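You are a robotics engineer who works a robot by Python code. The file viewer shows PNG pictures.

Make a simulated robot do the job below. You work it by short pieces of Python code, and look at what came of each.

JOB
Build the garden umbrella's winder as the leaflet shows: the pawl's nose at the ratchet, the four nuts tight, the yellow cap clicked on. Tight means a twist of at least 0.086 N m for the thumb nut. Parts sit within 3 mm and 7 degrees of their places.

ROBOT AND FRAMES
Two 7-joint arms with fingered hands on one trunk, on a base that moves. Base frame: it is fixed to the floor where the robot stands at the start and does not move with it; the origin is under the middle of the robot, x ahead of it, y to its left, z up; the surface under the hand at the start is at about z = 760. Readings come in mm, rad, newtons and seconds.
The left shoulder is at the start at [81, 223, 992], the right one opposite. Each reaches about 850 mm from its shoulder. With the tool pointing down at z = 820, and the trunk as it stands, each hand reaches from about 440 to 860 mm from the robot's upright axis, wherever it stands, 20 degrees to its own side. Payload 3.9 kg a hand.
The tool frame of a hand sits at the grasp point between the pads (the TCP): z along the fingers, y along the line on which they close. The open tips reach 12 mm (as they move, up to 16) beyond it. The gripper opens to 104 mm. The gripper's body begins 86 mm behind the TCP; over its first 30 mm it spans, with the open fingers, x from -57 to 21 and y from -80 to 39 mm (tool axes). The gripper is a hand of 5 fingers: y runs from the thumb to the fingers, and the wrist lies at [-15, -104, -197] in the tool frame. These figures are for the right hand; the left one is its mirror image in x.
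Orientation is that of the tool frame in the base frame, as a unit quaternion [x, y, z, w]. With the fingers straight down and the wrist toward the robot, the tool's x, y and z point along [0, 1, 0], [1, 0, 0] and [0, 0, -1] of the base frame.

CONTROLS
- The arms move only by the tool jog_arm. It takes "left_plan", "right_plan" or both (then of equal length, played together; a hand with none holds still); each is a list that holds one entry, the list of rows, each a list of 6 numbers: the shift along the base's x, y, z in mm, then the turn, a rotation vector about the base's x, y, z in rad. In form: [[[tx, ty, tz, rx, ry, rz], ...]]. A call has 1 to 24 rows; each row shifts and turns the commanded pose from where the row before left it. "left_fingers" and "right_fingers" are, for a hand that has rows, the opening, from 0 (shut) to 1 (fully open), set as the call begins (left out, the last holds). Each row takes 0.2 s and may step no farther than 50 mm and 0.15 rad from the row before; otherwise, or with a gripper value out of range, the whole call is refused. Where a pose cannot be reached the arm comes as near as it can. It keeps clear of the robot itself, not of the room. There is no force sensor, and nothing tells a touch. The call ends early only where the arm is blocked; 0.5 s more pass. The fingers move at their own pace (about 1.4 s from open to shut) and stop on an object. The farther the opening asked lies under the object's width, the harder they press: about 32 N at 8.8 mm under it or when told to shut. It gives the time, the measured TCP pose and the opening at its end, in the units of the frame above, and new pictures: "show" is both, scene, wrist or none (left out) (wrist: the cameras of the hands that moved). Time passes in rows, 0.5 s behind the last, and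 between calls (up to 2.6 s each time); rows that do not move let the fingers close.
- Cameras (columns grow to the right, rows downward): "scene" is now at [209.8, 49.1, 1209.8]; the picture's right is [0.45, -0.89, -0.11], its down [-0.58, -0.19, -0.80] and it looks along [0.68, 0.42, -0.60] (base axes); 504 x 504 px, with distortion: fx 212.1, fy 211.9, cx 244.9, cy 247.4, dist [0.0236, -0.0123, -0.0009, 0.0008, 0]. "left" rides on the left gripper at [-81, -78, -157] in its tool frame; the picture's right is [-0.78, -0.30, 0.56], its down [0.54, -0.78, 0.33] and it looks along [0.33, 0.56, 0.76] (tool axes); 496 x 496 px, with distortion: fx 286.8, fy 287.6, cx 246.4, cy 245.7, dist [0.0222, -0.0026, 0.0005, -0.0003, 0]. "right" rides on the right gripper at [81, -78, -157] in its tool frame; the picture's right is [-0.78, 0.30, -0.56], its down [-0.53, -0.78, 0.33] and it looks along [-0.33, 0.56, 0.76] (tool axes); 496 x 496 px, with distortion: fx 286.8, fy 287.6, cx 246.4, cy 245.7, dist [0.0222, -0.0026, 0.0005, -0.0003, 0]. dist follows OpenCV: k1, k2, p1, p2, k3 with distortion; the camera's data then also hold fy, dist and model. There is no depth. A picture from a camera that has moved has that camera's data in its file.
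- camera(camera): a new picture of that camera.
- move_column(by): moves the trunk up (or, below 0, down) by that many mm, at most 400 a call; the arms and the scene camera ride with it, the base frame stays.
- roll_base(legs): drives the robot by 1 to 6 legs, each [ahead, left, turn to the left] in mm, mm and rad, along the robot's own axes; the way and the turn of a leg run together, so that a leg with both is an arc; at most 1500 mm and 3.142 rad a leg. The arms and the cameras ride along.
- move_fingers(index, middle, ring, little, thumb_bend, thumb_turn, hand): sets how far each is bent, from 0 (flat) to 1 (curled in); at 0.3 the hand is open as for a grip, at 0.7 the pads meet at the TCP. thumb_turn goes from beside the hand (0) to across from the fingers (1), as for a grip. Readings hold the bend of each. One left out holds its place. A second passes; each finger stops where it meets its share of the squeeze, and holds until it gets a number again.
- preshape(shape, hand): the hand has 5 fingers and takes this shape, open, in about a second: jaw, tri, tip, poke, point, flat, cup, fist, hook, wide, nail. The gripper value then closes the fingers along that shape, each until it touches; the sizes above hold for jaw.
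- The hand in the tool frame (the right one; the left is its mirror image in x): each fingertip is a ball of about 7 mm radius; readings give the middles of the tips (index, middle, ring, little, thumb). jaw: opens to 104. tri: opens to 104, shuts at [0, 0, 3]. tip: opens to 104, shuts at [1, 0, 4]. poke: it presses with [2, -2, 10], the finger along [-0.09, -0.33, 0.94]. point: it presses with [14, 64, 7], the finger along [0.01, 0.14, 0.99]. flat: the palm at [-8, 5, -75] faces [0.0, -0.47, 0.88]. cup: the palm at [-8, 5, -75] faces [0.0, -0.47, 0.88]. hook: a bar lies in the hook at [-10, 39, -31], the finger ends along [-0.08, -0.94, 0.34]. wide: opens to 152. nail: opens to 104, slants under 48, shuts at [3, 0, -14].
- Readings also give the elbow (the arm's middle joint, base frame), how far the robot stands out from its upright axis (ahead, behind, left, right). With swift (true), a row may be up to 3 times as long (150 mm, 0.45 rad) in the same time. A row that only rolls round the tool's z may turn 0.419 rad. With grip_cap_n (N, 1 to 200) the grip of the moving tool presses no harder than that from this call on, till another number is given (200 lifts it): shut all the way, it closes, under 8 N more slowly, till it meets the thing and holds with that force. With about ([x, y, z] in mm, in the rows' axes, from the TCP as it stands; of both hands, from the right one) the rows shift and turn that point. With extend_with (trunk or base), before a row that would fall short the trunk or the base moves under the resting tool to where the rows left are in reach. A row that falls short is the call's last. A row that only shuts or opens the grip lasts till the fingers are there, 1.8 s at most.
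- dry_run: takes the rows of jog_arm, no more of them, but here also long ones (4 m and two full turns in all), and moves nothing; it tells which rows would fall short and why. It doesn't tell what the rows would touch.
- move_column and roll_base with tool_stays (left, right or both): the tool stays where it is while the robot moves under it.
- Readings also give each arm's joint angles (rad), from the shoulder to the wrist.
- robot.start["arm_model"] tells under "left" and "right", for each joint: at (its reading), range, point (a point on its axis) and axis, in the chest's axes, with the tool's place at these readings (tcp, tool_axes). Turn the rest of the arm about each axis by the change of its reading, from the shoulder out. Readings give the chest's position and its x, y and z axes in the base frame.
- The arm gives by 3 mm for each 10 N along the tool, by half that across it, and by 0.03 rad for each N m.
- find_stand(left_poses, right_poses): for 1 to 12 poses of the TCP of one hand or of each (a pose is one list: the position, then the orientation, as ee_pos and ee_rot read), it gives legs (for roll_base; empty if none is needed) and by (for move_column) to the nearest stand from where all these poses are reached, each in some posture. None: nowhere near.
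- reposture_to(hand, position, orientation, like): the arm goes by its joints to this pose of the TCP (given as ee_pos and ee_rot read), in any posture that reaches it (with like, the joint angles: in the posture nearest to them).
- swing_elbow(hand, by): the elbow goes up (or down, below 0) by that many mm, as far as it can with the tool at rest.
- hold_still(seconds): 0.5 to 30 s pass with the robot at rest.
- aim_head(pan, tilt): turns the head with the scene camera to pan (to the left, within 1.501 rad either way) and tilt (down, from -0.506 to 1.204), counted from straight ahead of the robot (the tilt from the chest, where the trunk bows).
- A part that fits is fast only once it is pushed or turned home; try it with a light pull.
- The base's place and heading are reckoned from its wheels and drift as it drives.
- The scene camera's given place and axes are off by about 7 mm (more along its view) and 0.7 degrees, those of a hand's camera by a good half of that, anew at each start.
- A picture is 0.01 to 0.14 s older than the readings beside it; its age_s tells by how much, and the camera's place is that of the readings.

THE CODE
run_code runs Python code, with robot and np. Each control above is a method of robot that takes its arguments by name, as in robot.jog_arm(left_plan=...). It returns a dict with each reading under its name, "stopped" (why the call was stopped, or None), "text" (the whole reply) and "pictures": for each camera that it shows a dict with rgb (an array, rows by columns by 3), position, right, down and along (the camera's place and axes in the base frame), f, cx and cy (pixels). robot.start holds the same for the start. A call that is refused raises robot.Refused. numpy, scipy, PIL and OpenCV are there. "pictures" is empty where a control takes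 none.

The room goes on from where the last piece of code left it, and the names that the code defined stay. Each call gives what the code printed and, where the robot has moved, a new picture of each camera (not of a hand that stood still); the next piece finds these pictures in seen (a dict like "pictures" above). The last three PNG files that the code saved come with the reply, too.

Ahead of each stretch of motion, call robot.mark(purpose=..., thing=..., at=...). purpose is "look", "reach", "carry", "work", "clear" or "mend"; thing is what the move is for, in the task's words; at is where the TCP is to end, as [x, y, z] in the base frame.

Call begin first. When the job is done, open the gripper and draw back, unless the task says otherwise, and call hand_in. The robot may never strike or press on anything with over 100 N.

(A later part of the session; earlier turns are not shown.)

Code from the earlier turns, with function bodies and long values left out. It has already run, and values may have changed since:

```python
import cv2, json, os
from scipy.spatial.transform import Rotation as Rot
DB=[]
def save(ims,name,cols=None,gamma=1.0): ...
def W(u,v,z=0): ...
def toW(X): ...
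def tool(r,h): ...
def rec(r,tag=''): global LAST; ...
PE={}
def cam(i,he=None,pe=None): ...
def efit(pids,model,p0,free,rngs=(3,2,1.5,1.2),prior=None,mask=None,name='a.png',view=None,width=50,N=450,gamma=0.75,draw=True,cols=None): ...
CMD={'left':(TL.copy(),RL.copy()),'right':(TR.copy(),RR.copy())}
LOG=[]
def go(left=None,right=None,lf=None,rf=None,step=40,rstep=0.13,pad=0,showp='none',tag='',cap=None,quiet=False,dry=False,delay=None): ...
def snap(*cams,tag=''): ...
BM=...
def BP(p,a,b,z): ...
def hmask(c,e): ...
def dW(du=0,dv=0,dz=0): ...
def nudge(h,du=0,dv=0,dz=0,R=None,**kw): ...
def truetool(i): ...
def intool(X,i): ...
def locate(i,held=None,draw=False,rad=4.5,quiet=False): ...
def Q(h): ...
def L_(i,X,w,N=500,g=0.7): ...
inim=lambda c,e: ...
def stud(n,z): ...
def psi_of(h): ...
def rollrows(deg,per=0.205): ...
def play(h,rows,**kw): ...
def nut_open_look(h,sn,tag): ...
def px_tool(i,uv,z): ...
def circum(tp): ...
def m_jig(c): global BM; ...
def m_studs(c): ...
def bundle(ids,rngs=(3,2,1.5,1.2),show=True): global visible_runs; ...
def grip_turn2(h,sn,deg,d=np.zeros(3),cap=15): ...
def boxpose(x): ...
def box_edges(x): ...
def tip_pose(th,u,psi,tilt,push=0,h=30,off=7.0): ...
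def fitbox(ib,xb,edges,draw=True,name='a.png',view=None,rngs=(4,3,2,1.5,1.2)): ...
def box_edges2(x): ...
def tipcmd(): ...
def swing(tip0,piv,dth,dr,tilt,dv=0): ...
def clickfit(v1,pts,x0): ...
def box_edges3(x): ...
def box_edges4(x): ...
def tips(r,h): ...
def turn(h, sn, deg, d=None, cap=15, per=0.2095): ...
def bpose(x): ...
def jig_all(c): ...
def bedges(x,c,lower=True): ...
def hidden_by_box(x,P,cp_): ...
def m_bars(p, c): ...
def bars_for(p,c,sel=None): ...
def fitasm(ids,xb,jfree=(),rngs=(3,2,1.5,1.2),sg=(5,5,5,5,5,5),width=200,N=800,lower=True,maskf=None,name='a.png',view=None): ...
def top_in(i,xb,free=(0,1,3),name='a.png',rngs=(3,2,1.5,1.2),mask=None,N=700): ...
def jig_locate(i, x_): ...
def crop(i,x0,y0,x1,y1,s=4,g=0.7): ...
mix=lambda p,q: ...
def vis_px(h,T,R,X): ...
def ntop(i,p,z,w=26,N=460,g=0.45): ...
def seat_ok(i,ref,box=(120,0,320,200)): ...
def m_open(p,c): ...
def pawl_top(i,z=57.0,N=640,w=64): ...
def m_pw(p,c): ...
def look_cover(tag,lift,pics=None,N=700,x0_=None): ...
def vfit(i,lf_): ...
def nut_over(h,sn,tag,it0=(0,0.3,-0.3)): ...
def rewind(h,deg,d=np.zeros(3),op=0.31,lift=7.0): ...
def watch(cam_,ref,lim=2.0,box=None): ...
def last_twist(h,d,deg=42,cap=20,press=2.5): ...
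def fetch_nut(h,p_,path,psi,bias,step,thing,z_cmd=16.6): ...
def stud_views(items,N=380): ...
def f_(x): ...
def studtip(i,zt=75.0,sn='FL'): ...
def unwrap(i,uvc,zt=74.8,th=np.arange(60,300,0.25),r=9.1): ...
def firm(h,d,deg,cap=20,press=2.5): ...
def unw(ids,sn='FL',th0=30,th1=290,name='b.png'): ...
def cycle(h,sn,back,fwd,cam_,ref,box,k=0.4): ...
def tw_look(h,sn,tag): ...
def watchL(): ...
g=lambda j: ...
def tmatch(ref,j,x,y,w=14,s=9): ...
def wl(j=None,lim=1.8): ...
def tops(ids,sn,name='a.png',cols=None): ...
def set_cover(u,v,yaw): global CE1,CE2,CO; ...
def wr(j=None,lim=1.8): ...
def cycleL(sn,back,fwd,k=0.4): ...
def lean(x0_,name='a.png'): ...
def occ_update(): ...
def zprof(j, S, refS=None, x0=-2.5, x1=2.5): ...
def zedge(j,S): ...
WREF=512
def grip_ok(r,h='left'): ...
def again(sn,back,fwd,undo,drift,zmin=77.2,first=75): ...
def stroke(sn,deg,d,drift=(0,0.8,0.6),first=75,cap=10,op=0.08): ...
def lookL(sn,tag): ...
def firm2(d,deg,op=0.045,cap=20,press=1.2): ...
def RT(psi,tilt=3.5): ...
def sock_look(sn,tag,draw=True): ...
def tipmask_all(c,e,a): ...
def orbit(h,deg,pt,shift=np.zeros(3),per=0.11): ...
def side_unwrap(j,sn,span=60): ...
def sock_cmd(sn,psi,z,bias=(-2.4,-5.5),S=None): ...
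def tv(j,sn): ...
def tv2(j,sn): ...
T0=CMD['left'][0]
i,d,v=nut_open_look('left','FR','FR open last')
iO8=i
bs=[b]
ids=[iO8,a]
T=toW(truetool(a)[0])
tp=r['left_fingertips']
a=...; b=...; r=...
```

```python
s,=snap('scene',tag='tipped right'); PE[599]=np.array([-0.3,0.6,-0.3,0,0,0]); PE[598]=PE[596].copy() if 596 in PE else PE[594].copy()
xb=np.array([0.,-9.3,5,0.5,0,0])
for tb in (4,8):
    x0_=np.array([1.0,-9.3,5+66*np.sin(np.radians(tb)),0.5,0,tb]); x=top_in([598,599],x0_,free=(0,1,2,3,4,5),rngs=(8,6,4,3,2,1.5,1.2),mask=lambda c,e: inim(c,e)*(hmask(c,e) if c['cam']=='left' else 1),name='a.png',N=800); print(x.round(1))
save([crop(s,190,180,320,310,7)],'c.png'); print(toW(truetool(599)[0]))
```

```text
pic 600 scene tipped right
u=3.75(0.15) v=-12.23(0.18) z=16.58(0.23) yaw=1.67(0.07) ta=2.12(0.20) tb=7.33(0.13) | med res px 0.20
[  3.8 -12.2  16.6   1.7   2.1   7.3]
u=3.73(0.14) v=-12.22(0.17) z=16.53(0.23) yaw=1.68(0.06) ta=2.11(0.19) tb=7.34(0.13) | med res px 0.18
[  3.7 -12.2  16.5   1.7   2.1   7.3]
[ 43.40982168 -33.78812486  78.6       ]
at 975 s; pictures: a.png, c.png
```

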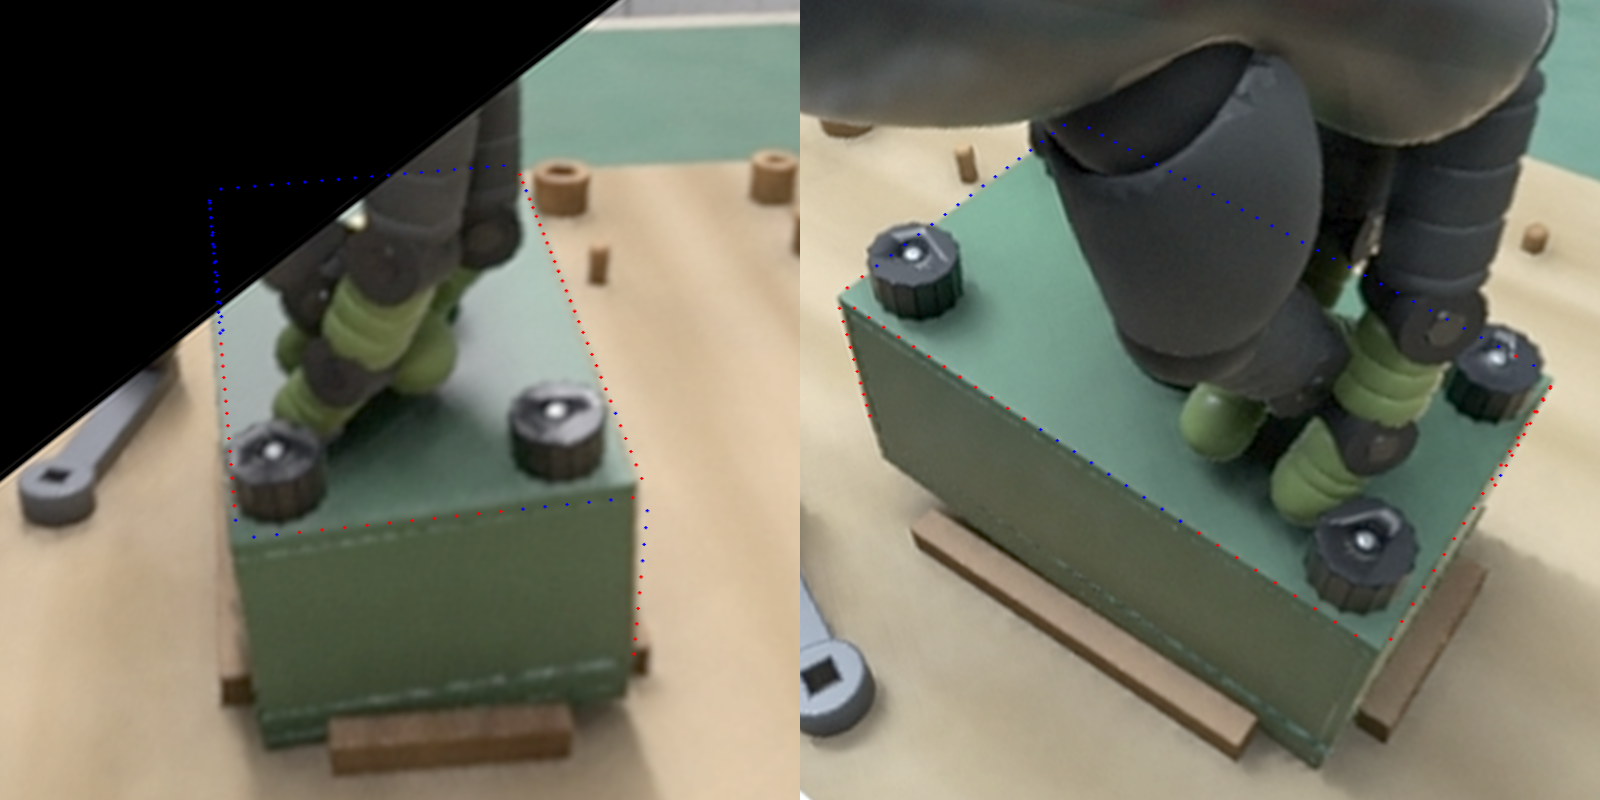

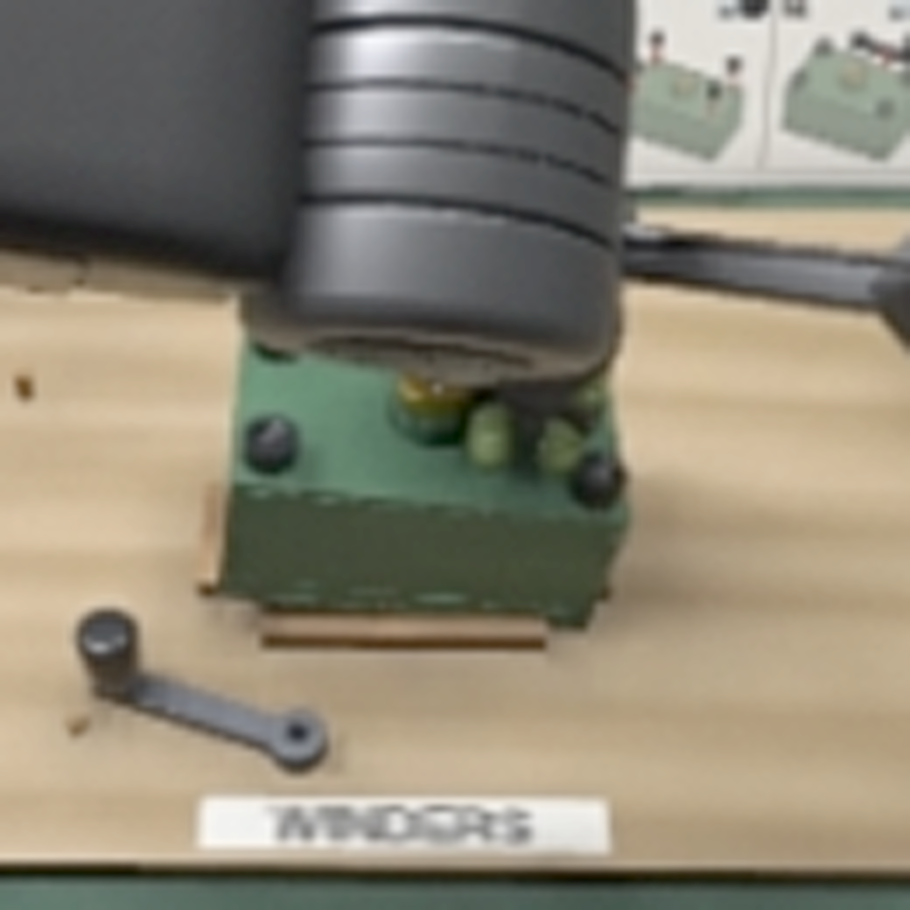

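```python
import linecache
def src(f):
    try:
        c=f.__code__
        ls=linecache.getlines(c.co_filename)
        i=c.co_firstlineno-1
        out=[ls[i]]
        for l in ls[i+1:]:
            if l.strip() and not l.startswith((' ','\t')): break
            out.append(l)
        print(''.join(out))
    except Exception as e: print('ERR',f,e)
for f in [go,play,lean,snap,jig_locate,top_in,set_cover,wr,sock_cmd,sock_look,RT,orbit,tv,tv2,tops,stud,L_,truetool]:
    src(f)
```

```text
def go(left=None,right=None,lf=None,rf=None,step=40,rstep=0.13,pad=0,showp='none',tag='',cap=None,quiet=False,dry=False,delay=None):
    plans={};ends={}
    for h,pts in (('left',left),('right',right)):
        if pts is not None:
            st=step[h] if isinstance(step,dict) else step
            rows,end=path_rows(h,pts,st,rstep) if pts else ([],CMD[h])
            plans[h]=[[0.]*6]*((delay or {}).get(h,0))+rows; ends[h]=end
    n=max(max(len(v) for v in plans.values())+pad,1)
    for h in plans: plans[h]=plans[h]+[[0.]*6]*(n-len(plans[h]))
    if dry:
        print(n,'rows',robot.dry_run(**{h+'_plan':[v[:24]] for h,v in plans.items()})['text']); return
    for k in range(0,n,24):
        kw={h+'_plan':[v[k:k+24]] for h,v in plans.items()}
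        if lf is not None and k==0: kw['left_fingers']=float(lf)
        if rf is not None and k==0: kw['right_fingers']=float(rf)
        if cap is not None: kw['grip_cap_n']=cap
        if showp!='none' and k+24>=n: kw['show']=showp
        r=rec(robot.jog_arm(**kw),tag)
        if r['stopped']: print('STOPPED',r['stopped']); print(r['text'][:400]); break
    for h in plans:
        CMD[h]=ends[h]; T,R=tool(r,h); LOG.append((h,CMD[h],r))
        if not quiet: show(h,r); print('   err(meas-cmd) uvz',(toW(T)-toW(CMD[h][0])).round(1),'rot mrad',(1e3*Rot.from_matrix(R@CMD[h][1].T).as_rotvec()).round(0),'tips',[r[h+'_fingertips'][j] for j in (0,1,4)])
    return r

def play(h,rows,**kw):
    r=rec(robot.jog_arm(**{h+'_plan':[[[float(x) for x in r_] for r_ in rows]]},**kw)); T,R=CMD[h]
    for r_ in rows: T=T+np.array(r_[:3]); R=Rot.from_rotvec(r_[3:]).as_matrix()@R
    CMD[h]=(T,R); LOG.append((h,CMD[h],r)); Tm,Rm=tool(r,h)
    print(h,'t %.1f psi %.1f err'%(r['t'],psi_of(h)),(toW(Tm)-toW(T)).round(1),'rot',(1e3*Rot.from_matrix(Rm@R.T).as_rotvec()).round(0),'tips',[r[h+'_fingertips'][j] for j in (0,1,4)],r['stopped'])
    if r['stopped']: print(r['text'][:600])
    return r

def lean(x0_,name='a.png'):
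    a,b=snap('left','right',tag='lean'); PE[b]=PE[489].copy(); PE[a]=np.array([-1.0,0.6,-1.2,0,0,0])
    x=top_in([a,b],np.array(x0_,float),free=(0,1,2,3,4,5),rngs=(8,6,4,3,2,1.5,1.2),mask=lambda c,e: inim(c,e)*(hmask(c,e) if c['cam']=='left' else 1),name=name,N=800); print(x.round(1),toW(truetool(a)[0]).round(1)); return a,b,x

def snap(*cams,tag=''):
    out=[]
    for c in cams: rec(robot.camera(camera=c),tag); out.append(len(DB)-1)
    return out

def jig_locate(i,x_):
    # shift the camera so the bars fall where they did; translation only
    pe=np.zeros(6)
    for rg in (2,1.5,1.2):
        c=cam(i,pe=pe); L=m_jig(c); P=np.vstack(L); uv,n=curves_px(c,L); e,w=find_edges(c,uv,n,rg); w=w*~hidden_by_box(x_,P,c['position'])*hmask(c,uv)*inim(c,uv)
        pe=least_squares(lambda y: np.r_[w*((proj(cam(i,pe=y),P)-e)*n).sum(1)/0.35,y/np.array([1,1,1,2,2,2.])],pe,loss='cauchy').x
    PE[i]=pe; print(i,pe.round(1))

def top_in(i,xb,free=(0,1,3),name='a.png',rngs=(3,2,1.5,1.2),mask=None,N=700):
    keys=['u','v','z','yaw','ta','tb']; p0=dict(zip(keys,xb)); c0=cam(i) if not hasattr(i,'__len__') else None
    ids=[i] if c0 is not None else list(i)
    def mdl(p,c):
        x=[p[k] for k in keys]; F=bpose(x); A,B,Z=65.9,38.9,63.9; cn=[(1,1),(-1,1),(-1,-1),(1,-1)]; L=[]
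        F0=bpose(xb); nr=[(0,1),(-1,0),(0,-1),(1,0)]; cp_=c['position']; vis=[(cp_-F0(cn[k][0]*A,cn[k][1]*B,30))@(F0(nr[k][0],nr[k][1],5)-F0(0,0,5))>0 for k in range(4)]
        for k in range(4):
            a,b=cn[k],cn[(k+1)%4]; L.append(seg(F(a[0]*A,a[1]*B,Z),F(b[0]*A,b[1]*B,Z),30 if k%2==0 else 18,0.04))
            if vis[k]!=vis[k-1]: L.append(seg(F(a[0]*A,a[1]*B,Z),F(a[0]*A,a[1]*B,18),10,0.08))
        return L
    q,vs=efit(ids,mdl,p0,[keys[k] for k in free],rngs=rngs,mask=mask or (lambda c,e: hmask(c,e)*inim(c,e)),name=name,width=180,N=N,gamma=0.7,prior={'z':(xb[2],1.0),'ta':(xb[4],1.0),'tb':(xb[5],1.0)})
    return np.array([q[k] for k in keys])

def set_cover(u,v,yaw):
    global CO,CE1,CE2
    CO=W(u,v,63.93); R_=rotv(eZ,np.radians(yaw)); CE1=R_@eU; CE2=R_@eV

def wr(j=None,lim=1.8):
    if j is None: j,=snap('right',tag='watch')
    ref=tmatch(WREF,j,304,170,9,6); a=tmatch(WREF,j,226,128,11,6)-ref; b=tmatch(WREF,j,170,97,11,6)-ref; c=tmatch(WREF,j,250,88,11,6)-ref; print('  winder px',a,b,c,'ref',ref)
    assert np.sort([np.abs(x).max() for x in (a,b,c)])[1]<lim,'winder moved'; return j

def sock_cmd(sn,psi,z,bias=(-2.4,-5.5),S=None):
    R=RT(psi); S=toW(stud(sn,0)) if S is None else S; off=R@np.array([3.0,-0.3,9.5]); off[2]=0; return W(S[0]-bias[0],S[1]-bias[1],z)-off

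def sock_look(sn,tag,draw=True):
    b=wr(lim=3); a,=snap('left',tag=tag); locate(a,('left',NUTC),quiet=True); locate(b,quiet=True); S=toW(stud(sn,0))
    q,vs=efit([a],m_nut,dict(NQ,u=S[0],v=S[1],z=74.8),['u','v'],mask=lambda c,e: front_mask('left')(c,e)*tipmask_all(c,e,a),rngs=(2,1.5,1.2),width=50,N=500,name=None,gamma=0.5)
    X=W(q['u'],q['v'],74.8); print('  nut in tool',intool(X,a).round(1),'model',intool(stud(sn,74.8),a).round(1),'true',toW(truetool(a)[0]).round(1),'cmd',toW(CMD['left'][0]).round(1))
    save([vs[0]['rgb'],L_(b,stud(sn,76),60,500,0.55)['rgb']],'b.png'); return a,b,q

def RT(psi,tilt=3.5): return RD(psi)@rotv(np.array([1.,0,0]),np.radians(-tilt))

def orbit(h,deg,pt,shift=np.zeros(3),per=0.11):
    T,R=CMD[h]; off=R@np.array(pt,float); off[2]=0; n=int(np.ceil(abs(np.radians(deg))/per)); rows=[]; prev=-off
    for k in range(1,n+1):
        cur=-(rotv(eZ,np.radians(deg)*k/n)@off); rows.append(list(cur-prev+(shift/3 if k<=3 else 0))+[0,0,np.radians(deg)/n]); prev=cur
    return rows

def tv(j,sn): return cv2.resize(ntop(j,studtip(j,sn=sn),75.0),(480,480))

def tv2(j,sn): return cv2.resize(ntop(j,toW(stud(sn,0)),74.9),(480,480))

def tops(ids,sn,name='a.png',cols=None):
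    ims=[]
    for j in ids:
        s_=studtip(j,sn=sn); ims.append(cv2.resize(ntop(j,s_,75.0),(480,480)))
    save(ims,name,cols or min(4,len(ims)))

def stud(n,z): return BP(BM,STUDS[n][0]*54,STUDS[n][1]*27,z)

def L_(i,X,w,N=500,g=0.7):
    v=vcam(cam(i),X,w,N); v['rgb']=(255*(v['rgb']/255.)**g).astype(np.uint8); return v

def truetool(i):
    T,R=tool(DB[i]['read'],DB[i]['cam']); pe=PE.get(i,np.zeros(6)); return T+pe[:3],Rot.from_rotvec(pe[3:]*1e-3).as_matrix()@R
at 975 s; pictures: none, as the robot has not moved
```

```python
a,b,x=lean([3.7,-12.2,16.5,1.7,2.1,7.3])
print(toW(CMD['left'][0]),psi_of('left'), BM)
save([DB[a]['rgb'] if 'rgb' in DB[a] else cam(a)['rgb'], cam(b)['rgb']],'b.png')
for f in [bpose,BP,locate,rec,cam,intool,nudge]: src(f)
```

```text
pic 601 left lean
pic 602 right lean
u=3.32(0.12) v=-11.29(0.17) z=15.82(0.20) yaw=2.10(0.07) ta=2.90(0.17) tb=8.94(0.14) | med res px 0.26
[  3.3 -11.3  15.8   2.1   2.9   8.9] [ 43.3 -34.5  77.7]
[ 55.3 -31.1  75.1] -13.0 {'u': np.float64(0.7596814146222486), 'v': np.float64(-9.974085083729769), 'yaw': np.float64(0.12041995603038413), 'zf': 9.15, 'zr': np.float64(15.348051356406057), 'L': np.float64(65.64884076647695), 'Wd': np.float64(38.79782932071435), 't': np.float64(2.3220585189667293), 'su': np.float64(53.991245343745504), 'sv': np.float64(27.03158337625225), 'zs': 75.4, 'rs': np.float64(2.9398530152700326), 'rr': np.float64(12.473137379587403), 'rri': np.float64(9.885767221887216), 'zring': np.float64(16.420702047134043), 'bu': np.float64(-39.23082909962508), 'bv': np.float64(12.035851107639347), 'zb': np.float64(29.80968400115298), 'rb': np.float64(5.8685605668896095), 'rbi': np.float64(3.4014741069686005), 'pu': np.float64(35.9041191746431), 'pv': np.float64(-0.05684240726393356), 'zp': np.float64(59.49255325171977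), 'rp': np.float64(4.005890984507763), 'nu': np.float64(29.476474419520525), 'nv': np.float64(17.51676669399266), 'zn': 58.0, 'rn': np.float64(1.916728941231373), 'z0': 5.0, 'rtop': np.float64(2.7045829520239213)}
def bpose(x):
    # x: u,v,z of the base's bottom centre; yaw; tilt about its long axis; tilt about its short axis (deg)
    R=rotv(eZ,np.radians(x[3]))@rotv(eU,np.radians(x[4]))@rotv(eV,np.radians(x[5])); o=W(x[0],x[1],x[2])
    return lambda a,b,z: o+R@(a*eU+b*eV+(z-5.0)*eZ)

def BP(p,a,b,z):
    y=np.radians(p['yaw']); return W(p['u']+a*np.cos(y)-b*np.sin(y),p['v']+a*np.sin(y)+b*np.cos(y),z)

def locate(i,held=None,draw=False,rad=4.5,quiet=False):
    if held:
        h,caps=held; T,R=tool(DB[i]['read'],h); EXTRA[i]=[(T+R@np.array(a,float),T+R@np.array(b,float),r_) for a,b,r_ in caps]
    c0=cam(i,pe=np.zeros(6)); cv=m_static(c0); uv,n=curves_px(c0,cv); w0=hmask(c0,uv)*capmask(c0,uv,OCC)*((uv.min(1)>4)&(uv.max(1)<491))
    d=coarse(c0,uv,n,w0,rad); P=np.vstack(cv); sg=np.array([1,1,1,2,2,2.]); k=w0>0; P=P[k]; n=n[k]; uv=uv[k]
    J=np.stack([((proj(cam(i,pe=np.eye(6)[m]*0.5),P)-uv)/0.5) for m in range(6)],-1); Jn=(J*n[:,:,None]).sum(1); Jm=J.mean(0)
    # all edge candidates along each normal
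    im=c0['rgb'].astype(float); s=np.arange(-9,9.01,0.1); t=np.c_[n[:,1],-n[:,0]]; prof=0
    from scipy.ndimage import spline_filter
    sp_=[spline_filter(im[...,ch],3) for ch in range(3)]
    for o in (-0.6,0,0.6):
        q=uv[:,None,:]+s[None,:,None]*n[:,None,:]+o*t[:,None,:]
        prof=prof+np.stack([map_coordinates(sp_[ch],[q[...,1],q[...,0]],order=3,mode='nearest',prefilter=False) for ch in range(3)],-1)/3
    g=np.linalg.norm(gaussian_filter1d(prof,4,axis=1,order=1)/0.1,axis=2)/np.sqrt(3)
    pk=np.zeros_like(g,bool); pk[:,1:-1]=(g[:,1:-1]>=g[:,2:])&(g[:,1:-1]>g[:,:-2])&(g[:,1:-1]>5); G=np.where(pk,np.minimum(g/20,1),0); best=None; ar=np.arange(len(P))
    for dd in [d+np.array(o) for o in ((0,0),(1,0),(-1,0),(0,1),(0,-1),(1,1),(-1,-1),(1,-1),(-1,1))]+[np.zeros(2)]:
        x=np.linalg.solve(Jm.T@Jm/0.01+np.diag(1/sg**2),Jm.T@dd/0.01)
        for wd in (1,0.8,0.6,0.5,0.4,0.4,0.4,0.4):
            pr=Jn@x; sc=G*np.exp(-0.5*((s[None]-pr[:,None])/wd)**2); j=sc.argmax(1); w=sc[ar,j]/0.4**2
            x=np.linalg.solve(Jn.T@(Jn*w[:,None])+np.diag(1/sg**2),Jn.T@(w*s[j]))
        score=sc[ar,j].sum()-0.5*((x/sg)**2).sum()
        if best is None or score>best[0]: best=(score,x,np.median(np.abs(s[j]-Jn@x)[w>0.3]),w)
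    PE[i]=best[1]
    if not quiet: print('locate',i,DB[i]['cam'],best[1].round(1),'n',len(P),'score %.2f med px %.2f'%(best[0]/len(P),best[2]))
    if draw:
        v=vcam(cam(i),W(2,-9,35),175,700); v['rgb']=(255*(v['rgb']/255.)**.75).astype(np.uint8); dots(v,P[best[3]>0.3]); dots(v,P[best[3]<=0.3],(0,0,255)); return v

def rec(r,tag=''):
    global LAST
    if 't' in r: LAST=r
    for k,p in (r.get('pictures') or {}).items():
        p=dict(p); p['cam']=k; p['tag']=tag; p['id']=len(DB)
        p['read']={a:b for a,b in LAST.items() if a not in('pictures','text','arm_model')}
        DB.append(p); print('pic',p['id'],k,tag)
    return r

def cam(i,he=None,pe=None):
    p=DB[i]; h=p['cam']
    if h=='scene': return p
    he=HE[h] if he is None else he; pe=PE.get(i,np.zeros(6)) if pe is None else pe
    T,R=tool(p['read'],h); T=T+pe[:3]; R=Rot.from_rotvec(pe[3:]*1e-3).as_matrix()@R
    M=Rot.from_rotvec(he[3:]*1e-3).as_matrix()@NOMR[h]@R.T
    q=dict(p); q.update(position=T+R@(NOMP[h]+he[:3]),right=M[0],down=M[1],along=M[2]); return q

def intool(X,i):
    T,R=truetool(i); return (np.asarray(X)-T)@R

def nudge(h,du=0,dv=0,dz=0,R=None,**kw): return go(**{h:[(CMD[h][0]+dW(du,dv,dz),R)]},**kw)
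at 975 s; pictures: a.png, b.png
```

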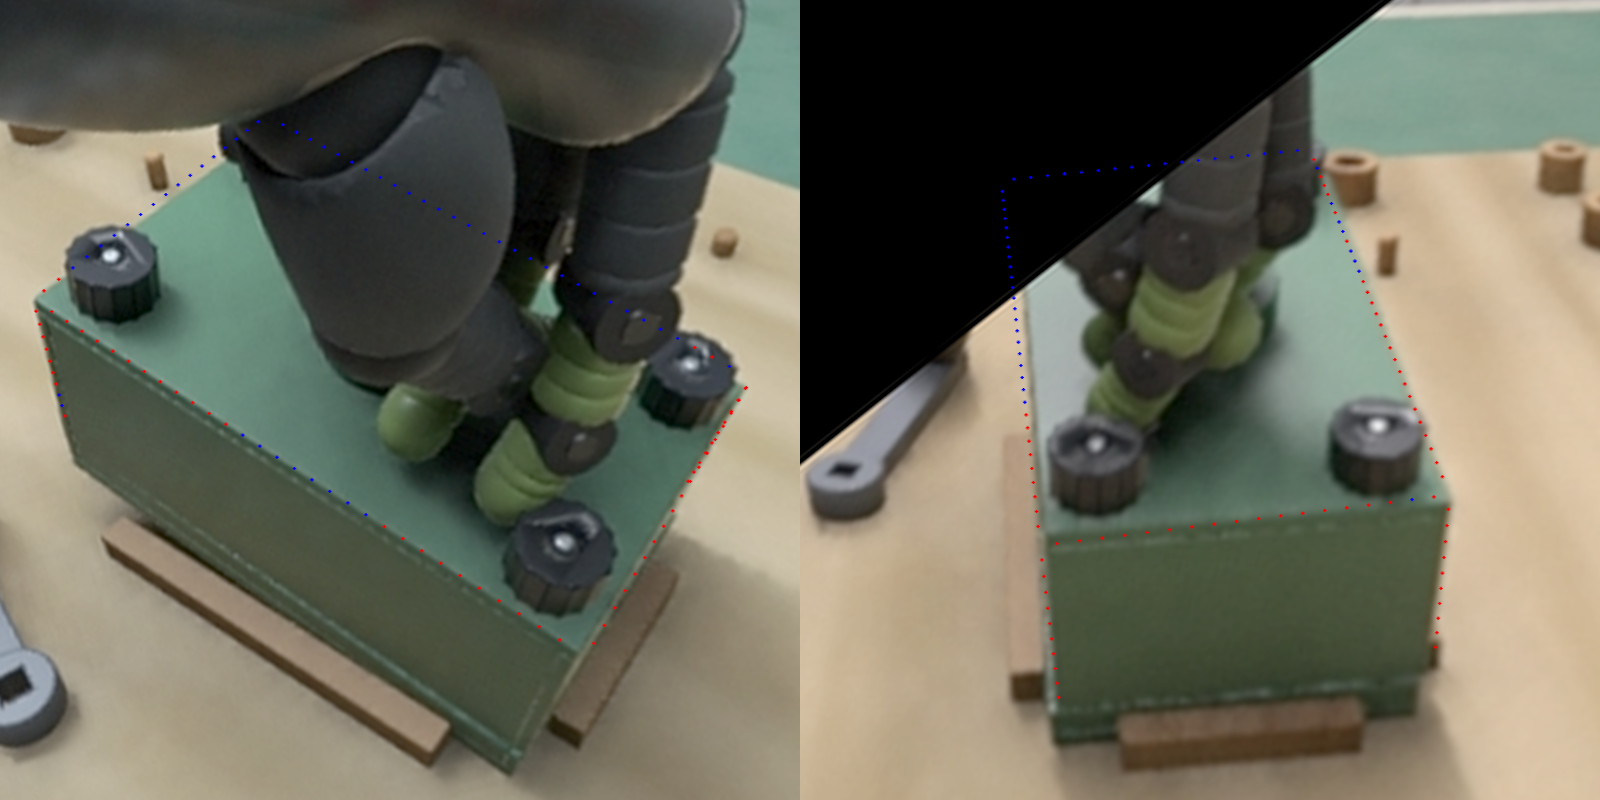

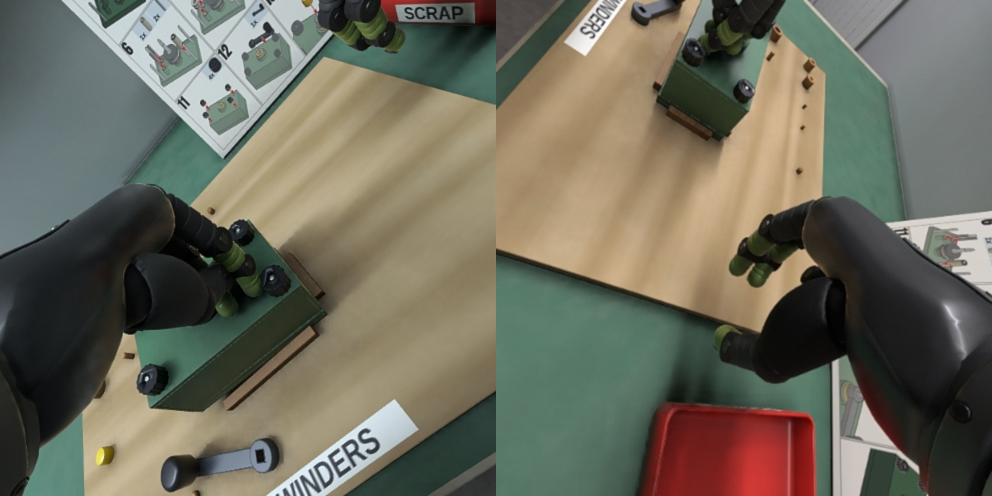

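```python
robot.mark(purpose='mend',thing='winder',at=[float(x) for x in W(37,-27,81)])
r=play('left',[list(dW(-10,2.5,3)/8)+[0,0,0]]*8,grip_cap_n=6)
a,b,x=lean([3,-11,13,1.5,1.5,6.5])
```

```text
left t 976.9 psi -13.0 err [-8.8 -3.7 -0.2] rot [ 6. -6.  6.] tips [[-12.4, 4.2, 3.7], [11.2, 0.8, 1.4], [-0.9, 9.1, -1.4]] None
pic 603 left lean
pic 604 right lean
u=-0.86(0.12) v=-11.94(0.19) z=13.04(0.18) yaw=2.24(0.09) ta=0.24(0.24) tb=8.44(0.12) | med res px 0.22
[ -0.9 -11.9  13.    2.2   0.2   8.4] [ 35.8 -33.2  76.7]
at 977 s; pictures: scene, left, a.png
```

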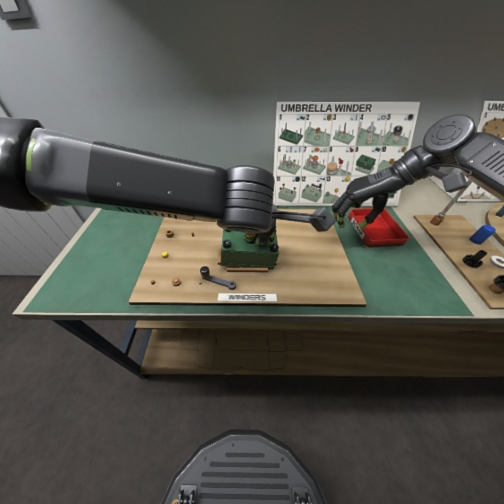

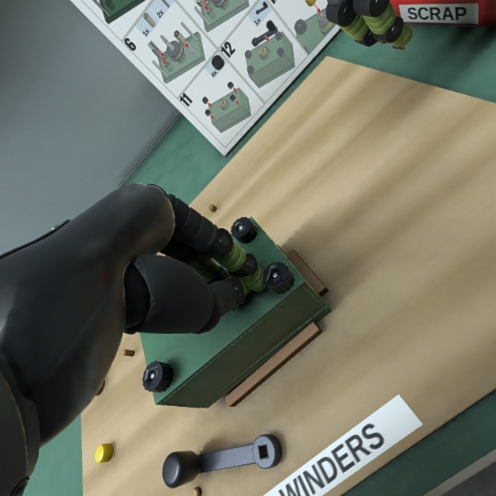

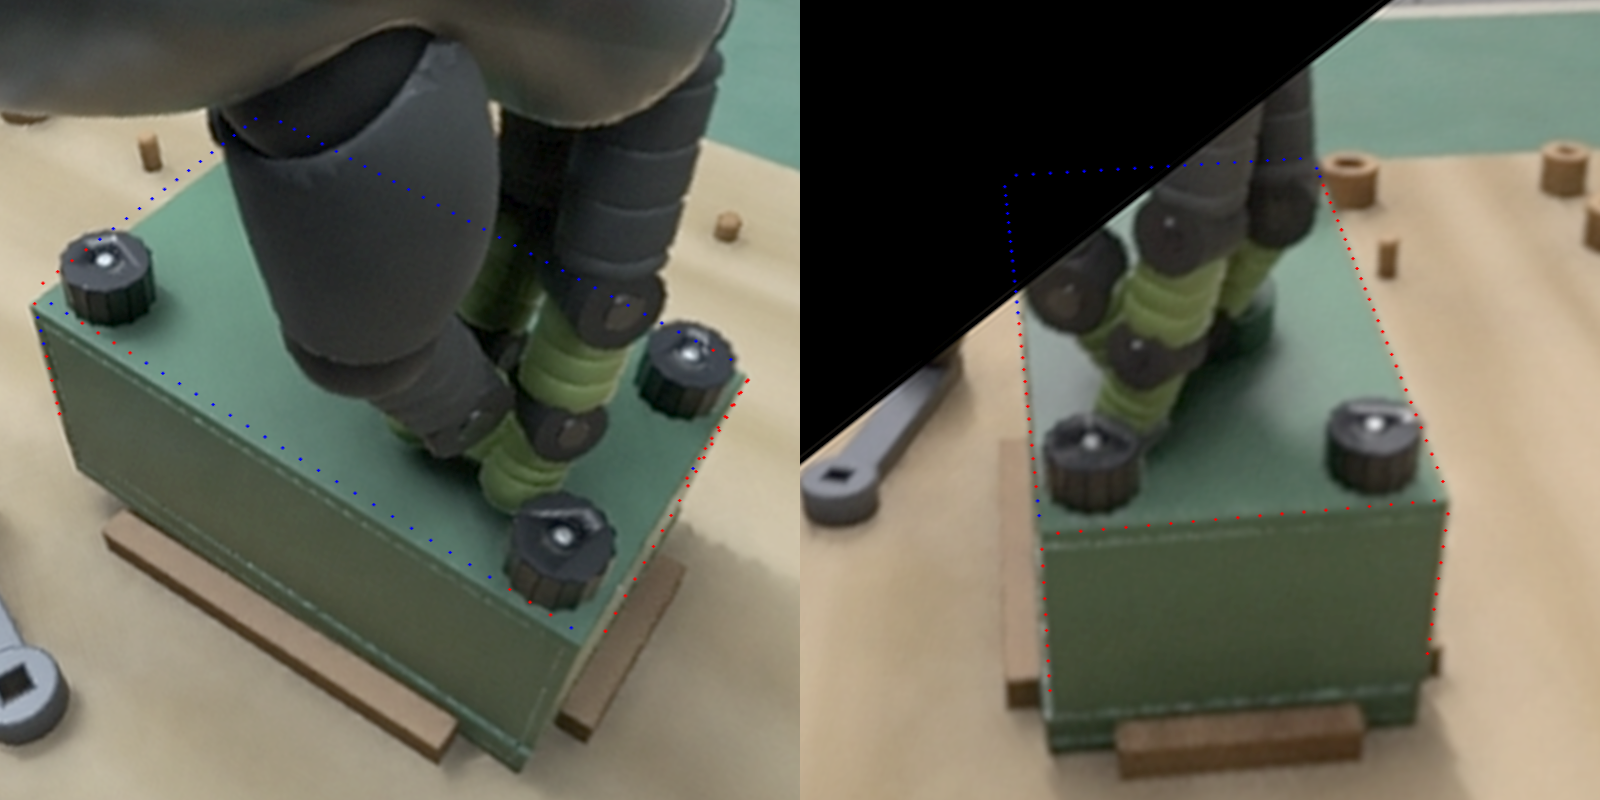

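```python
for h,c,r in LOG[-14:]:
    Tm,Rm=tool(r,h); print(h,'t %.1f'%r['t'],'cmd',toW(c[0]).round(1),'err',(toW(Tm)-toW(c[0])).round(1),'rot',(1e3*Rot.from_matrix(Rm@c[1].T).as_rotvec()).round(0),r[h+'_fingertips'],r['stopped'])
print(LAST['text'][:1500])
save([L_(603,W(35,-25,75),110,800,0.6)['rgb'],L_(604,W(35,-25,75),110,800,0.6)['rgb']],'a.png')
```

```text
left t 939.7 cmd [ 55.2 -36.1  72.6] err [-0.3 -5.3 14.2] rot [-12. -12.  -2.] [[-4.4, 5.5, 3.0], [10.2, 4.9, 1.9], [24.9, -7.4, -56.5], [36.0, -7.9, -63.3], [-3.4, -8.1, 3.2]] None
left t 943.6 cmd [60.1 23.  88.5] err [-3.7 -5.  -1.1] rot [-5.  7. -2.] [[-5.3, 5.0, 3.5], [10.2, 4.9, 1.9], [24.9, -7.4, -56.5], [36.0, -7.9, -63.3], [2.4, -9.8, 3.0]] None
left t 946.7 cmd [58.1 19.6 73. ] err [-1.  -7.3 10.6] rot [-3. -3.  2.] [[-4.5, 7.5, 3.7], [11.0, 5.1, 2.1], [24.9, -7.4, -56.5], [36.0, -7.9, -63.3], [-0.5, -7.1, 2.3]] None
left t 947.9 cmd [56.8 19.9 70.8] err [-0.1 -6.1 13.6] rot [-10.  -4.  -4.] [[-4.5, 7.5, 3.7], [10.3, 2.0, 2.0], [24.9, -7.4, -56.5], [36.0, -7.9, -63.3], [-3.3, -8.4, 2.2]] None
left t 948.6 cmd [56.1 19.5 70.8] err [-0.4 -8.1 13.8] rot [-2. -5.  0.] [[-4.5, 7.5, 3.7], [9.9, 0.8, 0.3], [24.9, -7.4, -56.5], [36.0, -7.9, -63.3], [-4.5, -6.9, 1.8]] None
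left t 952.9 cmd [-47.9  21.9  88.5] err [-3.  -8.  -2.7] rot [-6.  6. -6.] [[-5.0, 7.1, 3.7], [10.7, 5.5, 2.3], [24.9, -7.4, -56.5], [36.0, -7.9, -63.3], [-1.5, -7.5, 2.5]] None
left t 955.9 cmd [-50.5  19.6  73.2] err [ 0.3 -6.3 10. ] rot [-7. -8. -4.] [[-5.5, 10.3, 5.5], [9.9, 2.5, -0.3], [24.9, -7.4, -56.5], [36.0, -7.9, -63.3], [-5.2, -7.0, 0.5]] None
left t 960.3 cmd [ 60.1 -30.3  88.8] err [-2.4 -7.5 -1.2] rot [-3.  6. -7.] [[-5.5, 10.3, 5.5], [10.7, 4.5, 1.9], [24.9, -7.4, -56.5], [36.0, -7.9, -63.3], [-3.8, -6.6, 1.0]] None
left t 964.9 cmd [ 56.7 -34.6  71.8] err [-1.2 -1.4 13.2] rot [ -9. -18.  -2.] [[-6.0, 4.3, 2.4], [12.1, 3.3, 1.4], [24.9, -7.4, -56.5], [36.0, -7.9, -63.3], [4.1, -13.5, 4.3]] None
left t 965.8 cmd [ 56.3 -35.3  71.8] err [-2.3 -2.9 14.4] rot [-10.  -8.  -0.] [[-6.5, 8.5, 3.8], [11.5, 4.2, 2.0], [24.9, -7.4, -56.5], [36.0, -7.9, -63.3], [-5.2, -7.2, 0.9]] None
left t 967.6 cmd [ 57.8 -33.3  90.8] err [-2.9 -7.4 -3. ] rot [-0.  7. -3.] [[-6.4, 5.6, 2.3], [11.9, 4.6, 2.9], [24.9, -7.4, -56.5], [36.0, -7.9, -63.3], [8.5, -25.7, 3.3]] None
left t 970.0 cmd [ 56.  -30.8  77.6] err [-0.4 -6.9 -2.4] rot [-5.  7. -1.] [[-7.0, 22.9, 3.9], [9.4, 23.4, 3.7], [24.8, -7.4, -56.0], [36.8, -8.0, -60.8], [0.0, -24.1, 3.3]] None
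left t 973.0 cmd [ 55.3 -31.1  75.1] err [-11.3  -2.5   3.8] rot [12. -9. 12.] [[-8.2, -2.9, 0.7], [10.4, -5.6, -2.8], [24.8, -4.9, -66.3], [38.1, -5.8, -71.1], [-0.1, 17.6, -7.7]] None
left t 976.9 cmd [ 45.3 -28.6  78.1] err [-8.8 -3.7 -0.2] rot [ 6. -6.  6.] [[-12.4, 4.2, 3.7], [11.2, 0.8, 1.4], [25.1, -4.0, -65.1], [38.1, -5.8, -71.1], [-0.9, 9.1, -1.4]] None
t: 976.9
left_ee_pos: [554.1, 243.3, 845.9]
left_ee_rot: [0.735, 0.678, 0.025, 0.022]
left_gripper_width: 0.1
left_shape: tri
left_bend: [0.7, 0.72, 1.0, 1.0, 0.71, 1.0]
left_fingertips: [[-12.4, 4.2, 3.7], [11.2, 0.8, 1.4], [25.1, -4.0, -65.1], [38.1, -5.8, -71.1], [-0.9, 9.1, -1.4]]
left_joint angles: [2.244, 0.264, -1.892, 1.805, 1.183, -1.131, 1.475]
left_elbow: [337.0, 539.4, 1116.7]
right_ee_pos: [667.8, 26.5, 840.5]
right_ee_rot: [0.017, 1.0, -0.002, 0.001]
right_gripper_width: 35.8
right_shape: tri
right_bend: [0.57, 0.57, 0.95, 0.96, 0.56, 1.0]
right_fingertips: [[8.4, 24.4, 4.1], [-7.9, 25.0, 2.9], [-24.9, -6.6, -56.4], [-37.4, -8.0, -61.3], [-0.2, -25.1, 3.1]]
right_joint angles: [1.937, 0.756, -1.609, 1.03, 2.206, -1.365, -1.162]
right_elbow: [390.8, -181.0, 1020.5]
left joints allow a turn about the tool's z of: [2.793, -2.094]
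trunk travel left (down, up): [-125.0, 267.0]
robot x, y, heading: [2.4, 199.7, 0.143]
stands out: [701.0, 439.0, 354.0, 497.0]
chest position: [48.4, 207.0, 999.0]
chest axes: [[0.9574, 0.1344, -0.2554], [-0.139, 0.9903, -0.0002], [0.2529, 0.0357, 0.9668]]
head pan, tilt: [0.002, 0.548]
at 977 s; pictures: a.png
```

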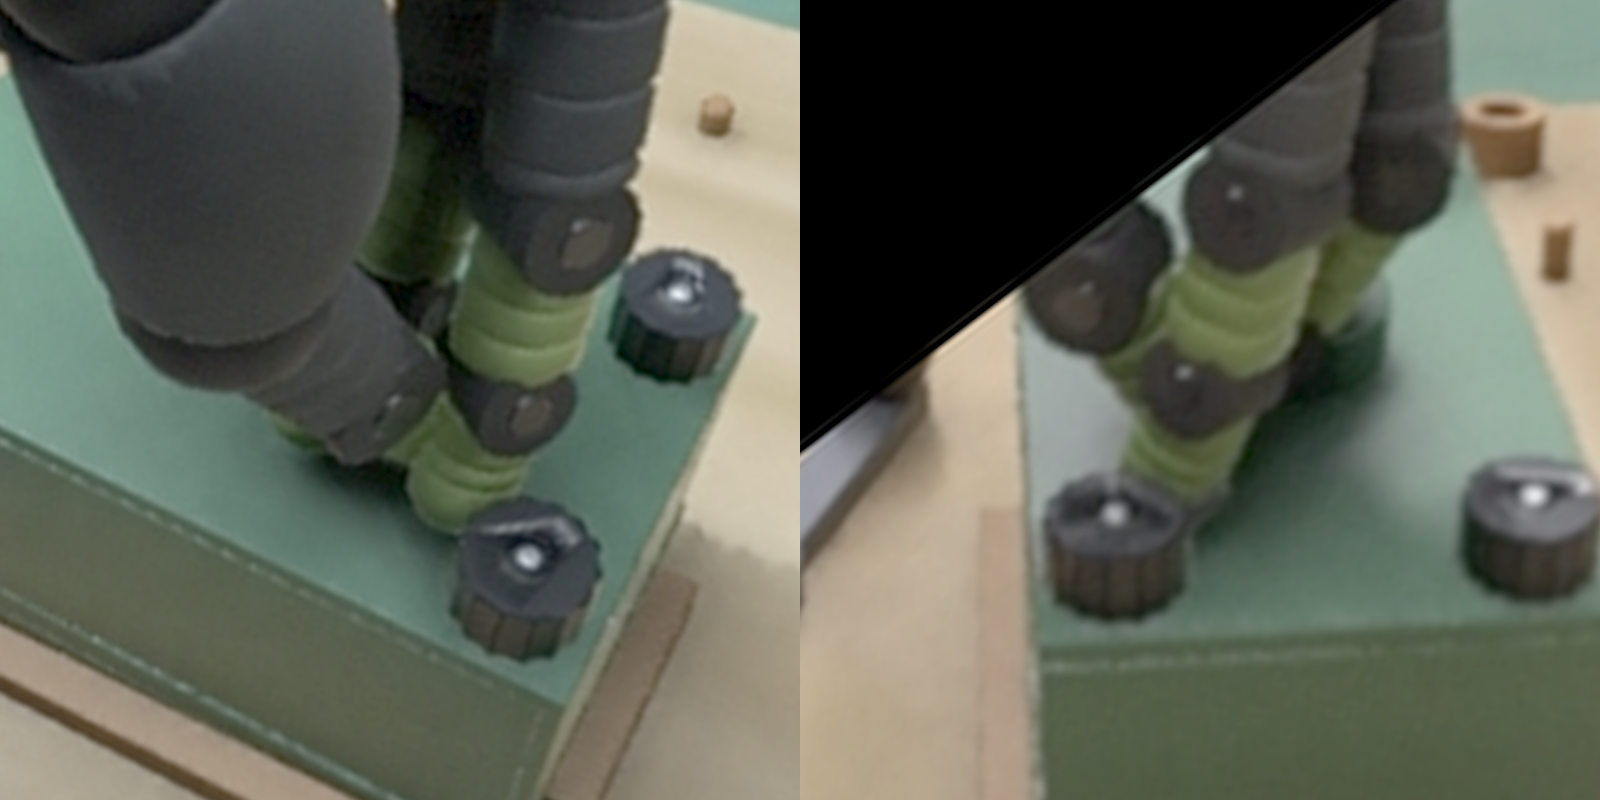

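```python
r=play('left',[list(dW(-9,2.0,2.5)/7)+[0,0,0]]*7)
a,b,x=lean([0.5,-11,9,1.5,0.2,3.5])
```

```text
left t 980.0 psi -13.0 err [-3.2 -7.3 -3. ] rot [ 2.  6. -4.] tips [[-8.4, 1.1, 2.7], [9.4, 0.8, 1.6], [-0.9, 3.2, 0.3]] None
pic 605 left lean
pic 606 right lean
u=0.08(0.14) v=-10.99(0.12) z=4.16(0.17) yaw=1.72(0.06) ta=0.82(0.14) tb=1.42(0.11) | med res px 0.14
[  0.1 -11.    4.2   1.7   0.8   1.4] [ 32.4 -34.8  76.4]
at 980 s; pictures: scene, left, a.png
```

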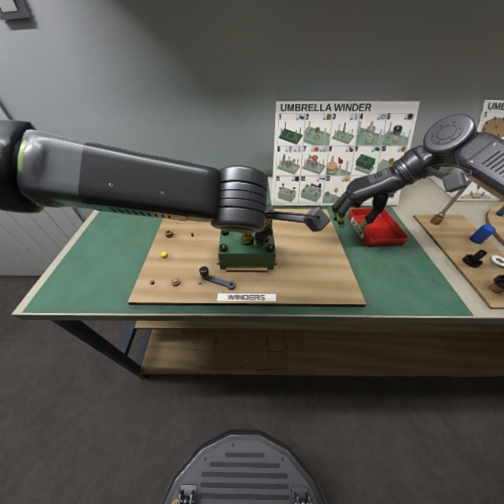

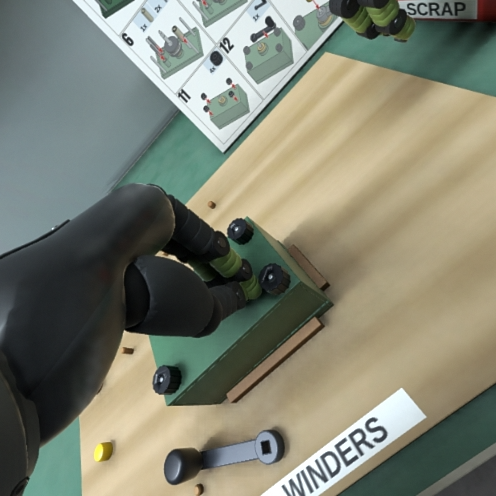

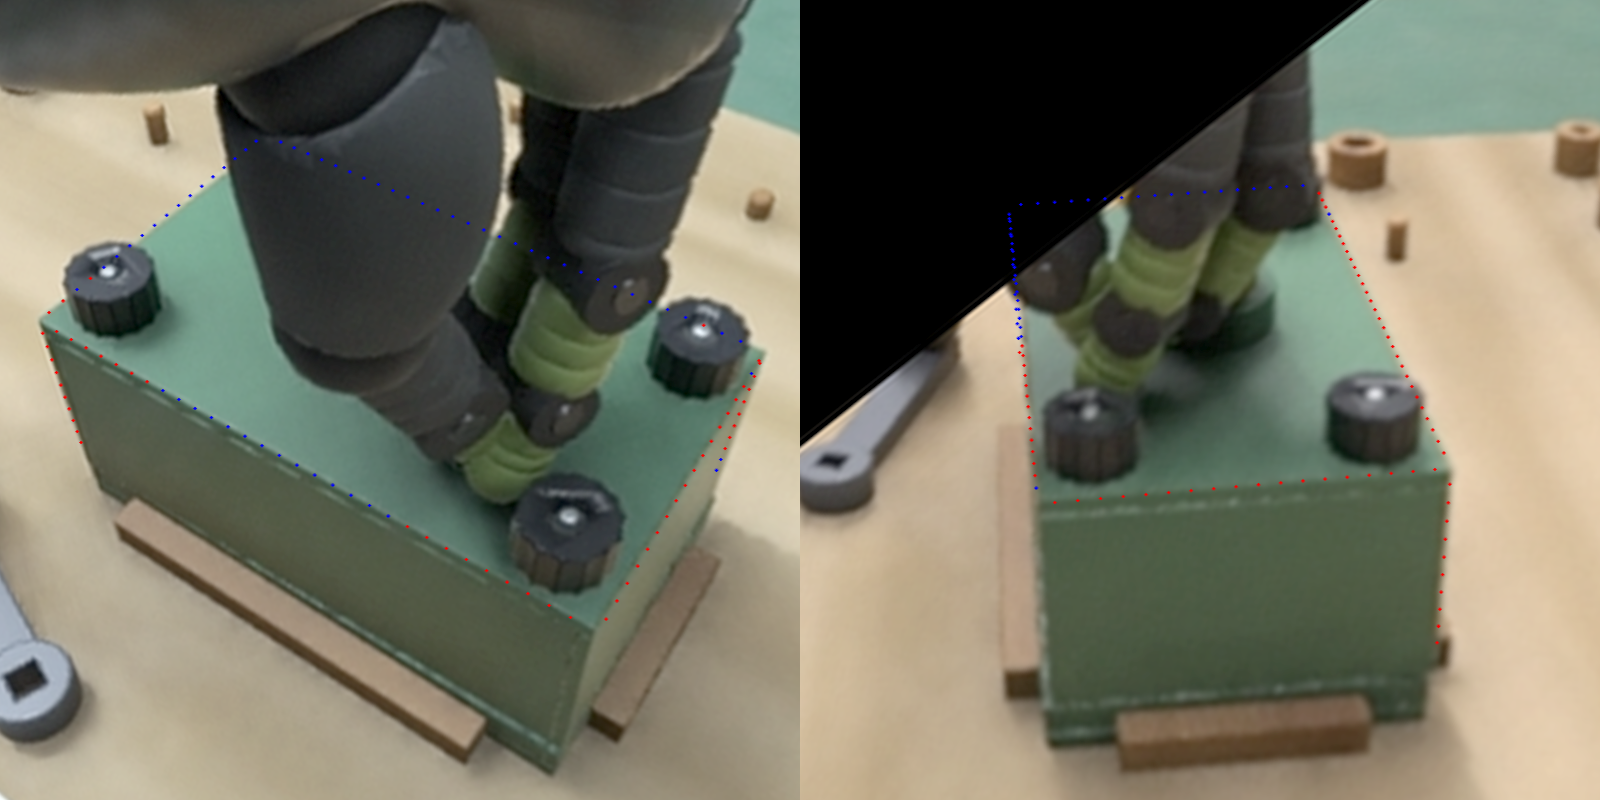

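```python
xb=np.array([0.3,-9.8,5,1.0,0,0])
for j in (605,606): jig_locate(j,xb)
x=top_in([605,606],xb,free=(0,1,2,3,4,5),mask=lambda c,e: inim(c,e)*(hmask(c,e) if c['cam']=='left' else 1),N=800)
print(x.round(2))
for f in [m_jig,occ_update,ntop,studtip,efit,tmatch]: src(f)
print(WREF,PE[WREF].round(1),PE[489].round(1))
print(tmatch(WREF,606,304,170,9,6),tmatch(WREF,606,226,128,11,6),tmatch(WREF,606,170,97,11,6),tmatch(WREF,606,250,88,11,6))
```

```text
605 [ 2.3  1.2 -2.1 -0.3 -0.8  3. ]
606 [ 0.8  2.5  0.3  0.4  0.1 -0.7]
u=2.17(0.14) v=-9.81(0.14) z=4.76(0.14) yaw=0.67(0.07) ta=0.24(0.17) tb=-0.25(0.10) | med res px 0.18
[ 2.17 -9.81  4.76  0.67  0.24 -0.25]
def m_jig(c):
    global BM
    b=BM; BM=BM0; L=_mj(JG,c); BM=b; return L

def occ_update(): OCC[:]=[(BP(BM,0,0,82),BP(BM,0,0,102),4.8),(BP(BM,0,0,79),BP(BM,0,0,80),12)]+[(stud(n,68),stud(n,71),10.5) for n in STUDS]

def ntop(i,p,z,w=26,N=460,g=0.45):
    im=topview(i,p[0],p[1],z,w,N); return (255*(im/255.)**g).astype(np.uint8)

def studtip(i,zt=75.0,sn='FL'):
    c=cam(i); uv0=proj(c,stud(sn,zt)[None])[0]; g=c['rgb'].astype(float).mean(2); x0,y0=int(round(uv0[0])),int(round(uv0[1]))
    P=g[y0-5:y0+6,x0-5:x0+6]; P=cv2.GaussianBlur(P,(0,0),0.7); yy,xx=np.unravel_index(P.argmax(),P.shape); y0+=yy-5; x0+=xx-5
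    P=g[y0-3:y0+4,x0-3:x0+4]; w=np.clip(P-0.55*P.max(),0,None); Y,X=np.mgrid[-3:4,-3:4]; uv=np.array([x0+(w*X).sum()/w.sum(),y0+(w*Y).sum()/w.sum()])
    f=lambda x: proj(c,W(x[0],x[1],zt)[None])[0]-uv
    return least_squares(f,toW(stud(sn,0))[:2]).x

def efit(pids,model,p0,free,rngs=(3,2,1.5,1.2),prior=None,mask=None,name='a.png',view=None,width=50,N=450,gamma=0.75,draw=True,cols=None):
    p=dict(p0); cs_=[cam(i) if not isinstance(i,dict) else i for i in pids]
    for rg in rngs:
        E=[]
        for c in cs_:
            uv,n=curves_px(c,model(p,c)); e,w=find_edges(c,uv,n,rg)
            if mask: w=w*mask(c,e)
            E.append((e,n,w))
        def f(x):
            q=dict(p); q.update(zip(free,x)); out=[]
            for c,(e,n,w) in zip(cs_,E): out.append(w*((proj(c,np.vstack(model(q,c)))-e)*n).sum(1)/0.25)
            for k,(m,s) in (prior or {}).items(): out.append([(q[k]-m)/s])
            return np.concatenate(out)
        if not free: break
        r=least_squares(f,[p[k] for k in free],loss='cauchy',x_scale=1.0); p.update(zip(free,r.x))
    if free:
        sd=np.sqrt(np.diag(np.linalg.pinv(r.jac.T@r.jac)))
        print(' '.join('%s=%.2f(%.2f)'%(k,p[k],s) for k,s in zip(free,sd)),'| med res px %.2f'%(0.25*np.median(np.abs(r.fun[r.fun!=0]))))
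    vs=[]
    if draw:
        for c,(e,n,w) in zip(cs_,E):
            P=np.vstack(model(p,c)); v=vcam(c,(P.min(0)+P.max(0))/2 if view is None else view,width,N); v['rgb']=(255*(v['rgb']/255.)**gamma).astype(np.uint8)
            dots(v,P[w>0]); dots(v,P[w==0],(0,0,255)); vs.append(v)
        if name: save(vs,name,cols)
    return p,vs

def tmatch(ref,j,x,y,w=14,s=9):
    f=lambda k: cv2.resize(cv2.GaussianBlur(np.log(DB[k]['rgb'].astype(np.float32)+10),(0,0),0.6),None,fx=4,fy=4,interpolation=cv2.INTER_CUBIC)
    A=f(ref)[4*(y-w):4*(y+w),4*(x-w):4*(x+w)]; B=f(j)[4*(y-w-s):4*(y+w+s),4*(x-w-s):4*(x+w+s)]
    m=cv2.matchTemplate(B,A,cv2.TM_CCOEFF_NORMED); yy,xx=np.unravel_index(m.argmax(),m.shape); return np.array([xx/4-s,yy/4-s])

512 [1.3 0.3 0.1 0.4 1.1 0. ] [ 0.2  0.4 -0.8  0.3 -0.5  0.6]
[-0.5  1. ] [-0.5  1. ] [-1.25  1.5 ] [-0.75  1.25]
at 980 s; pictures: a.png
```

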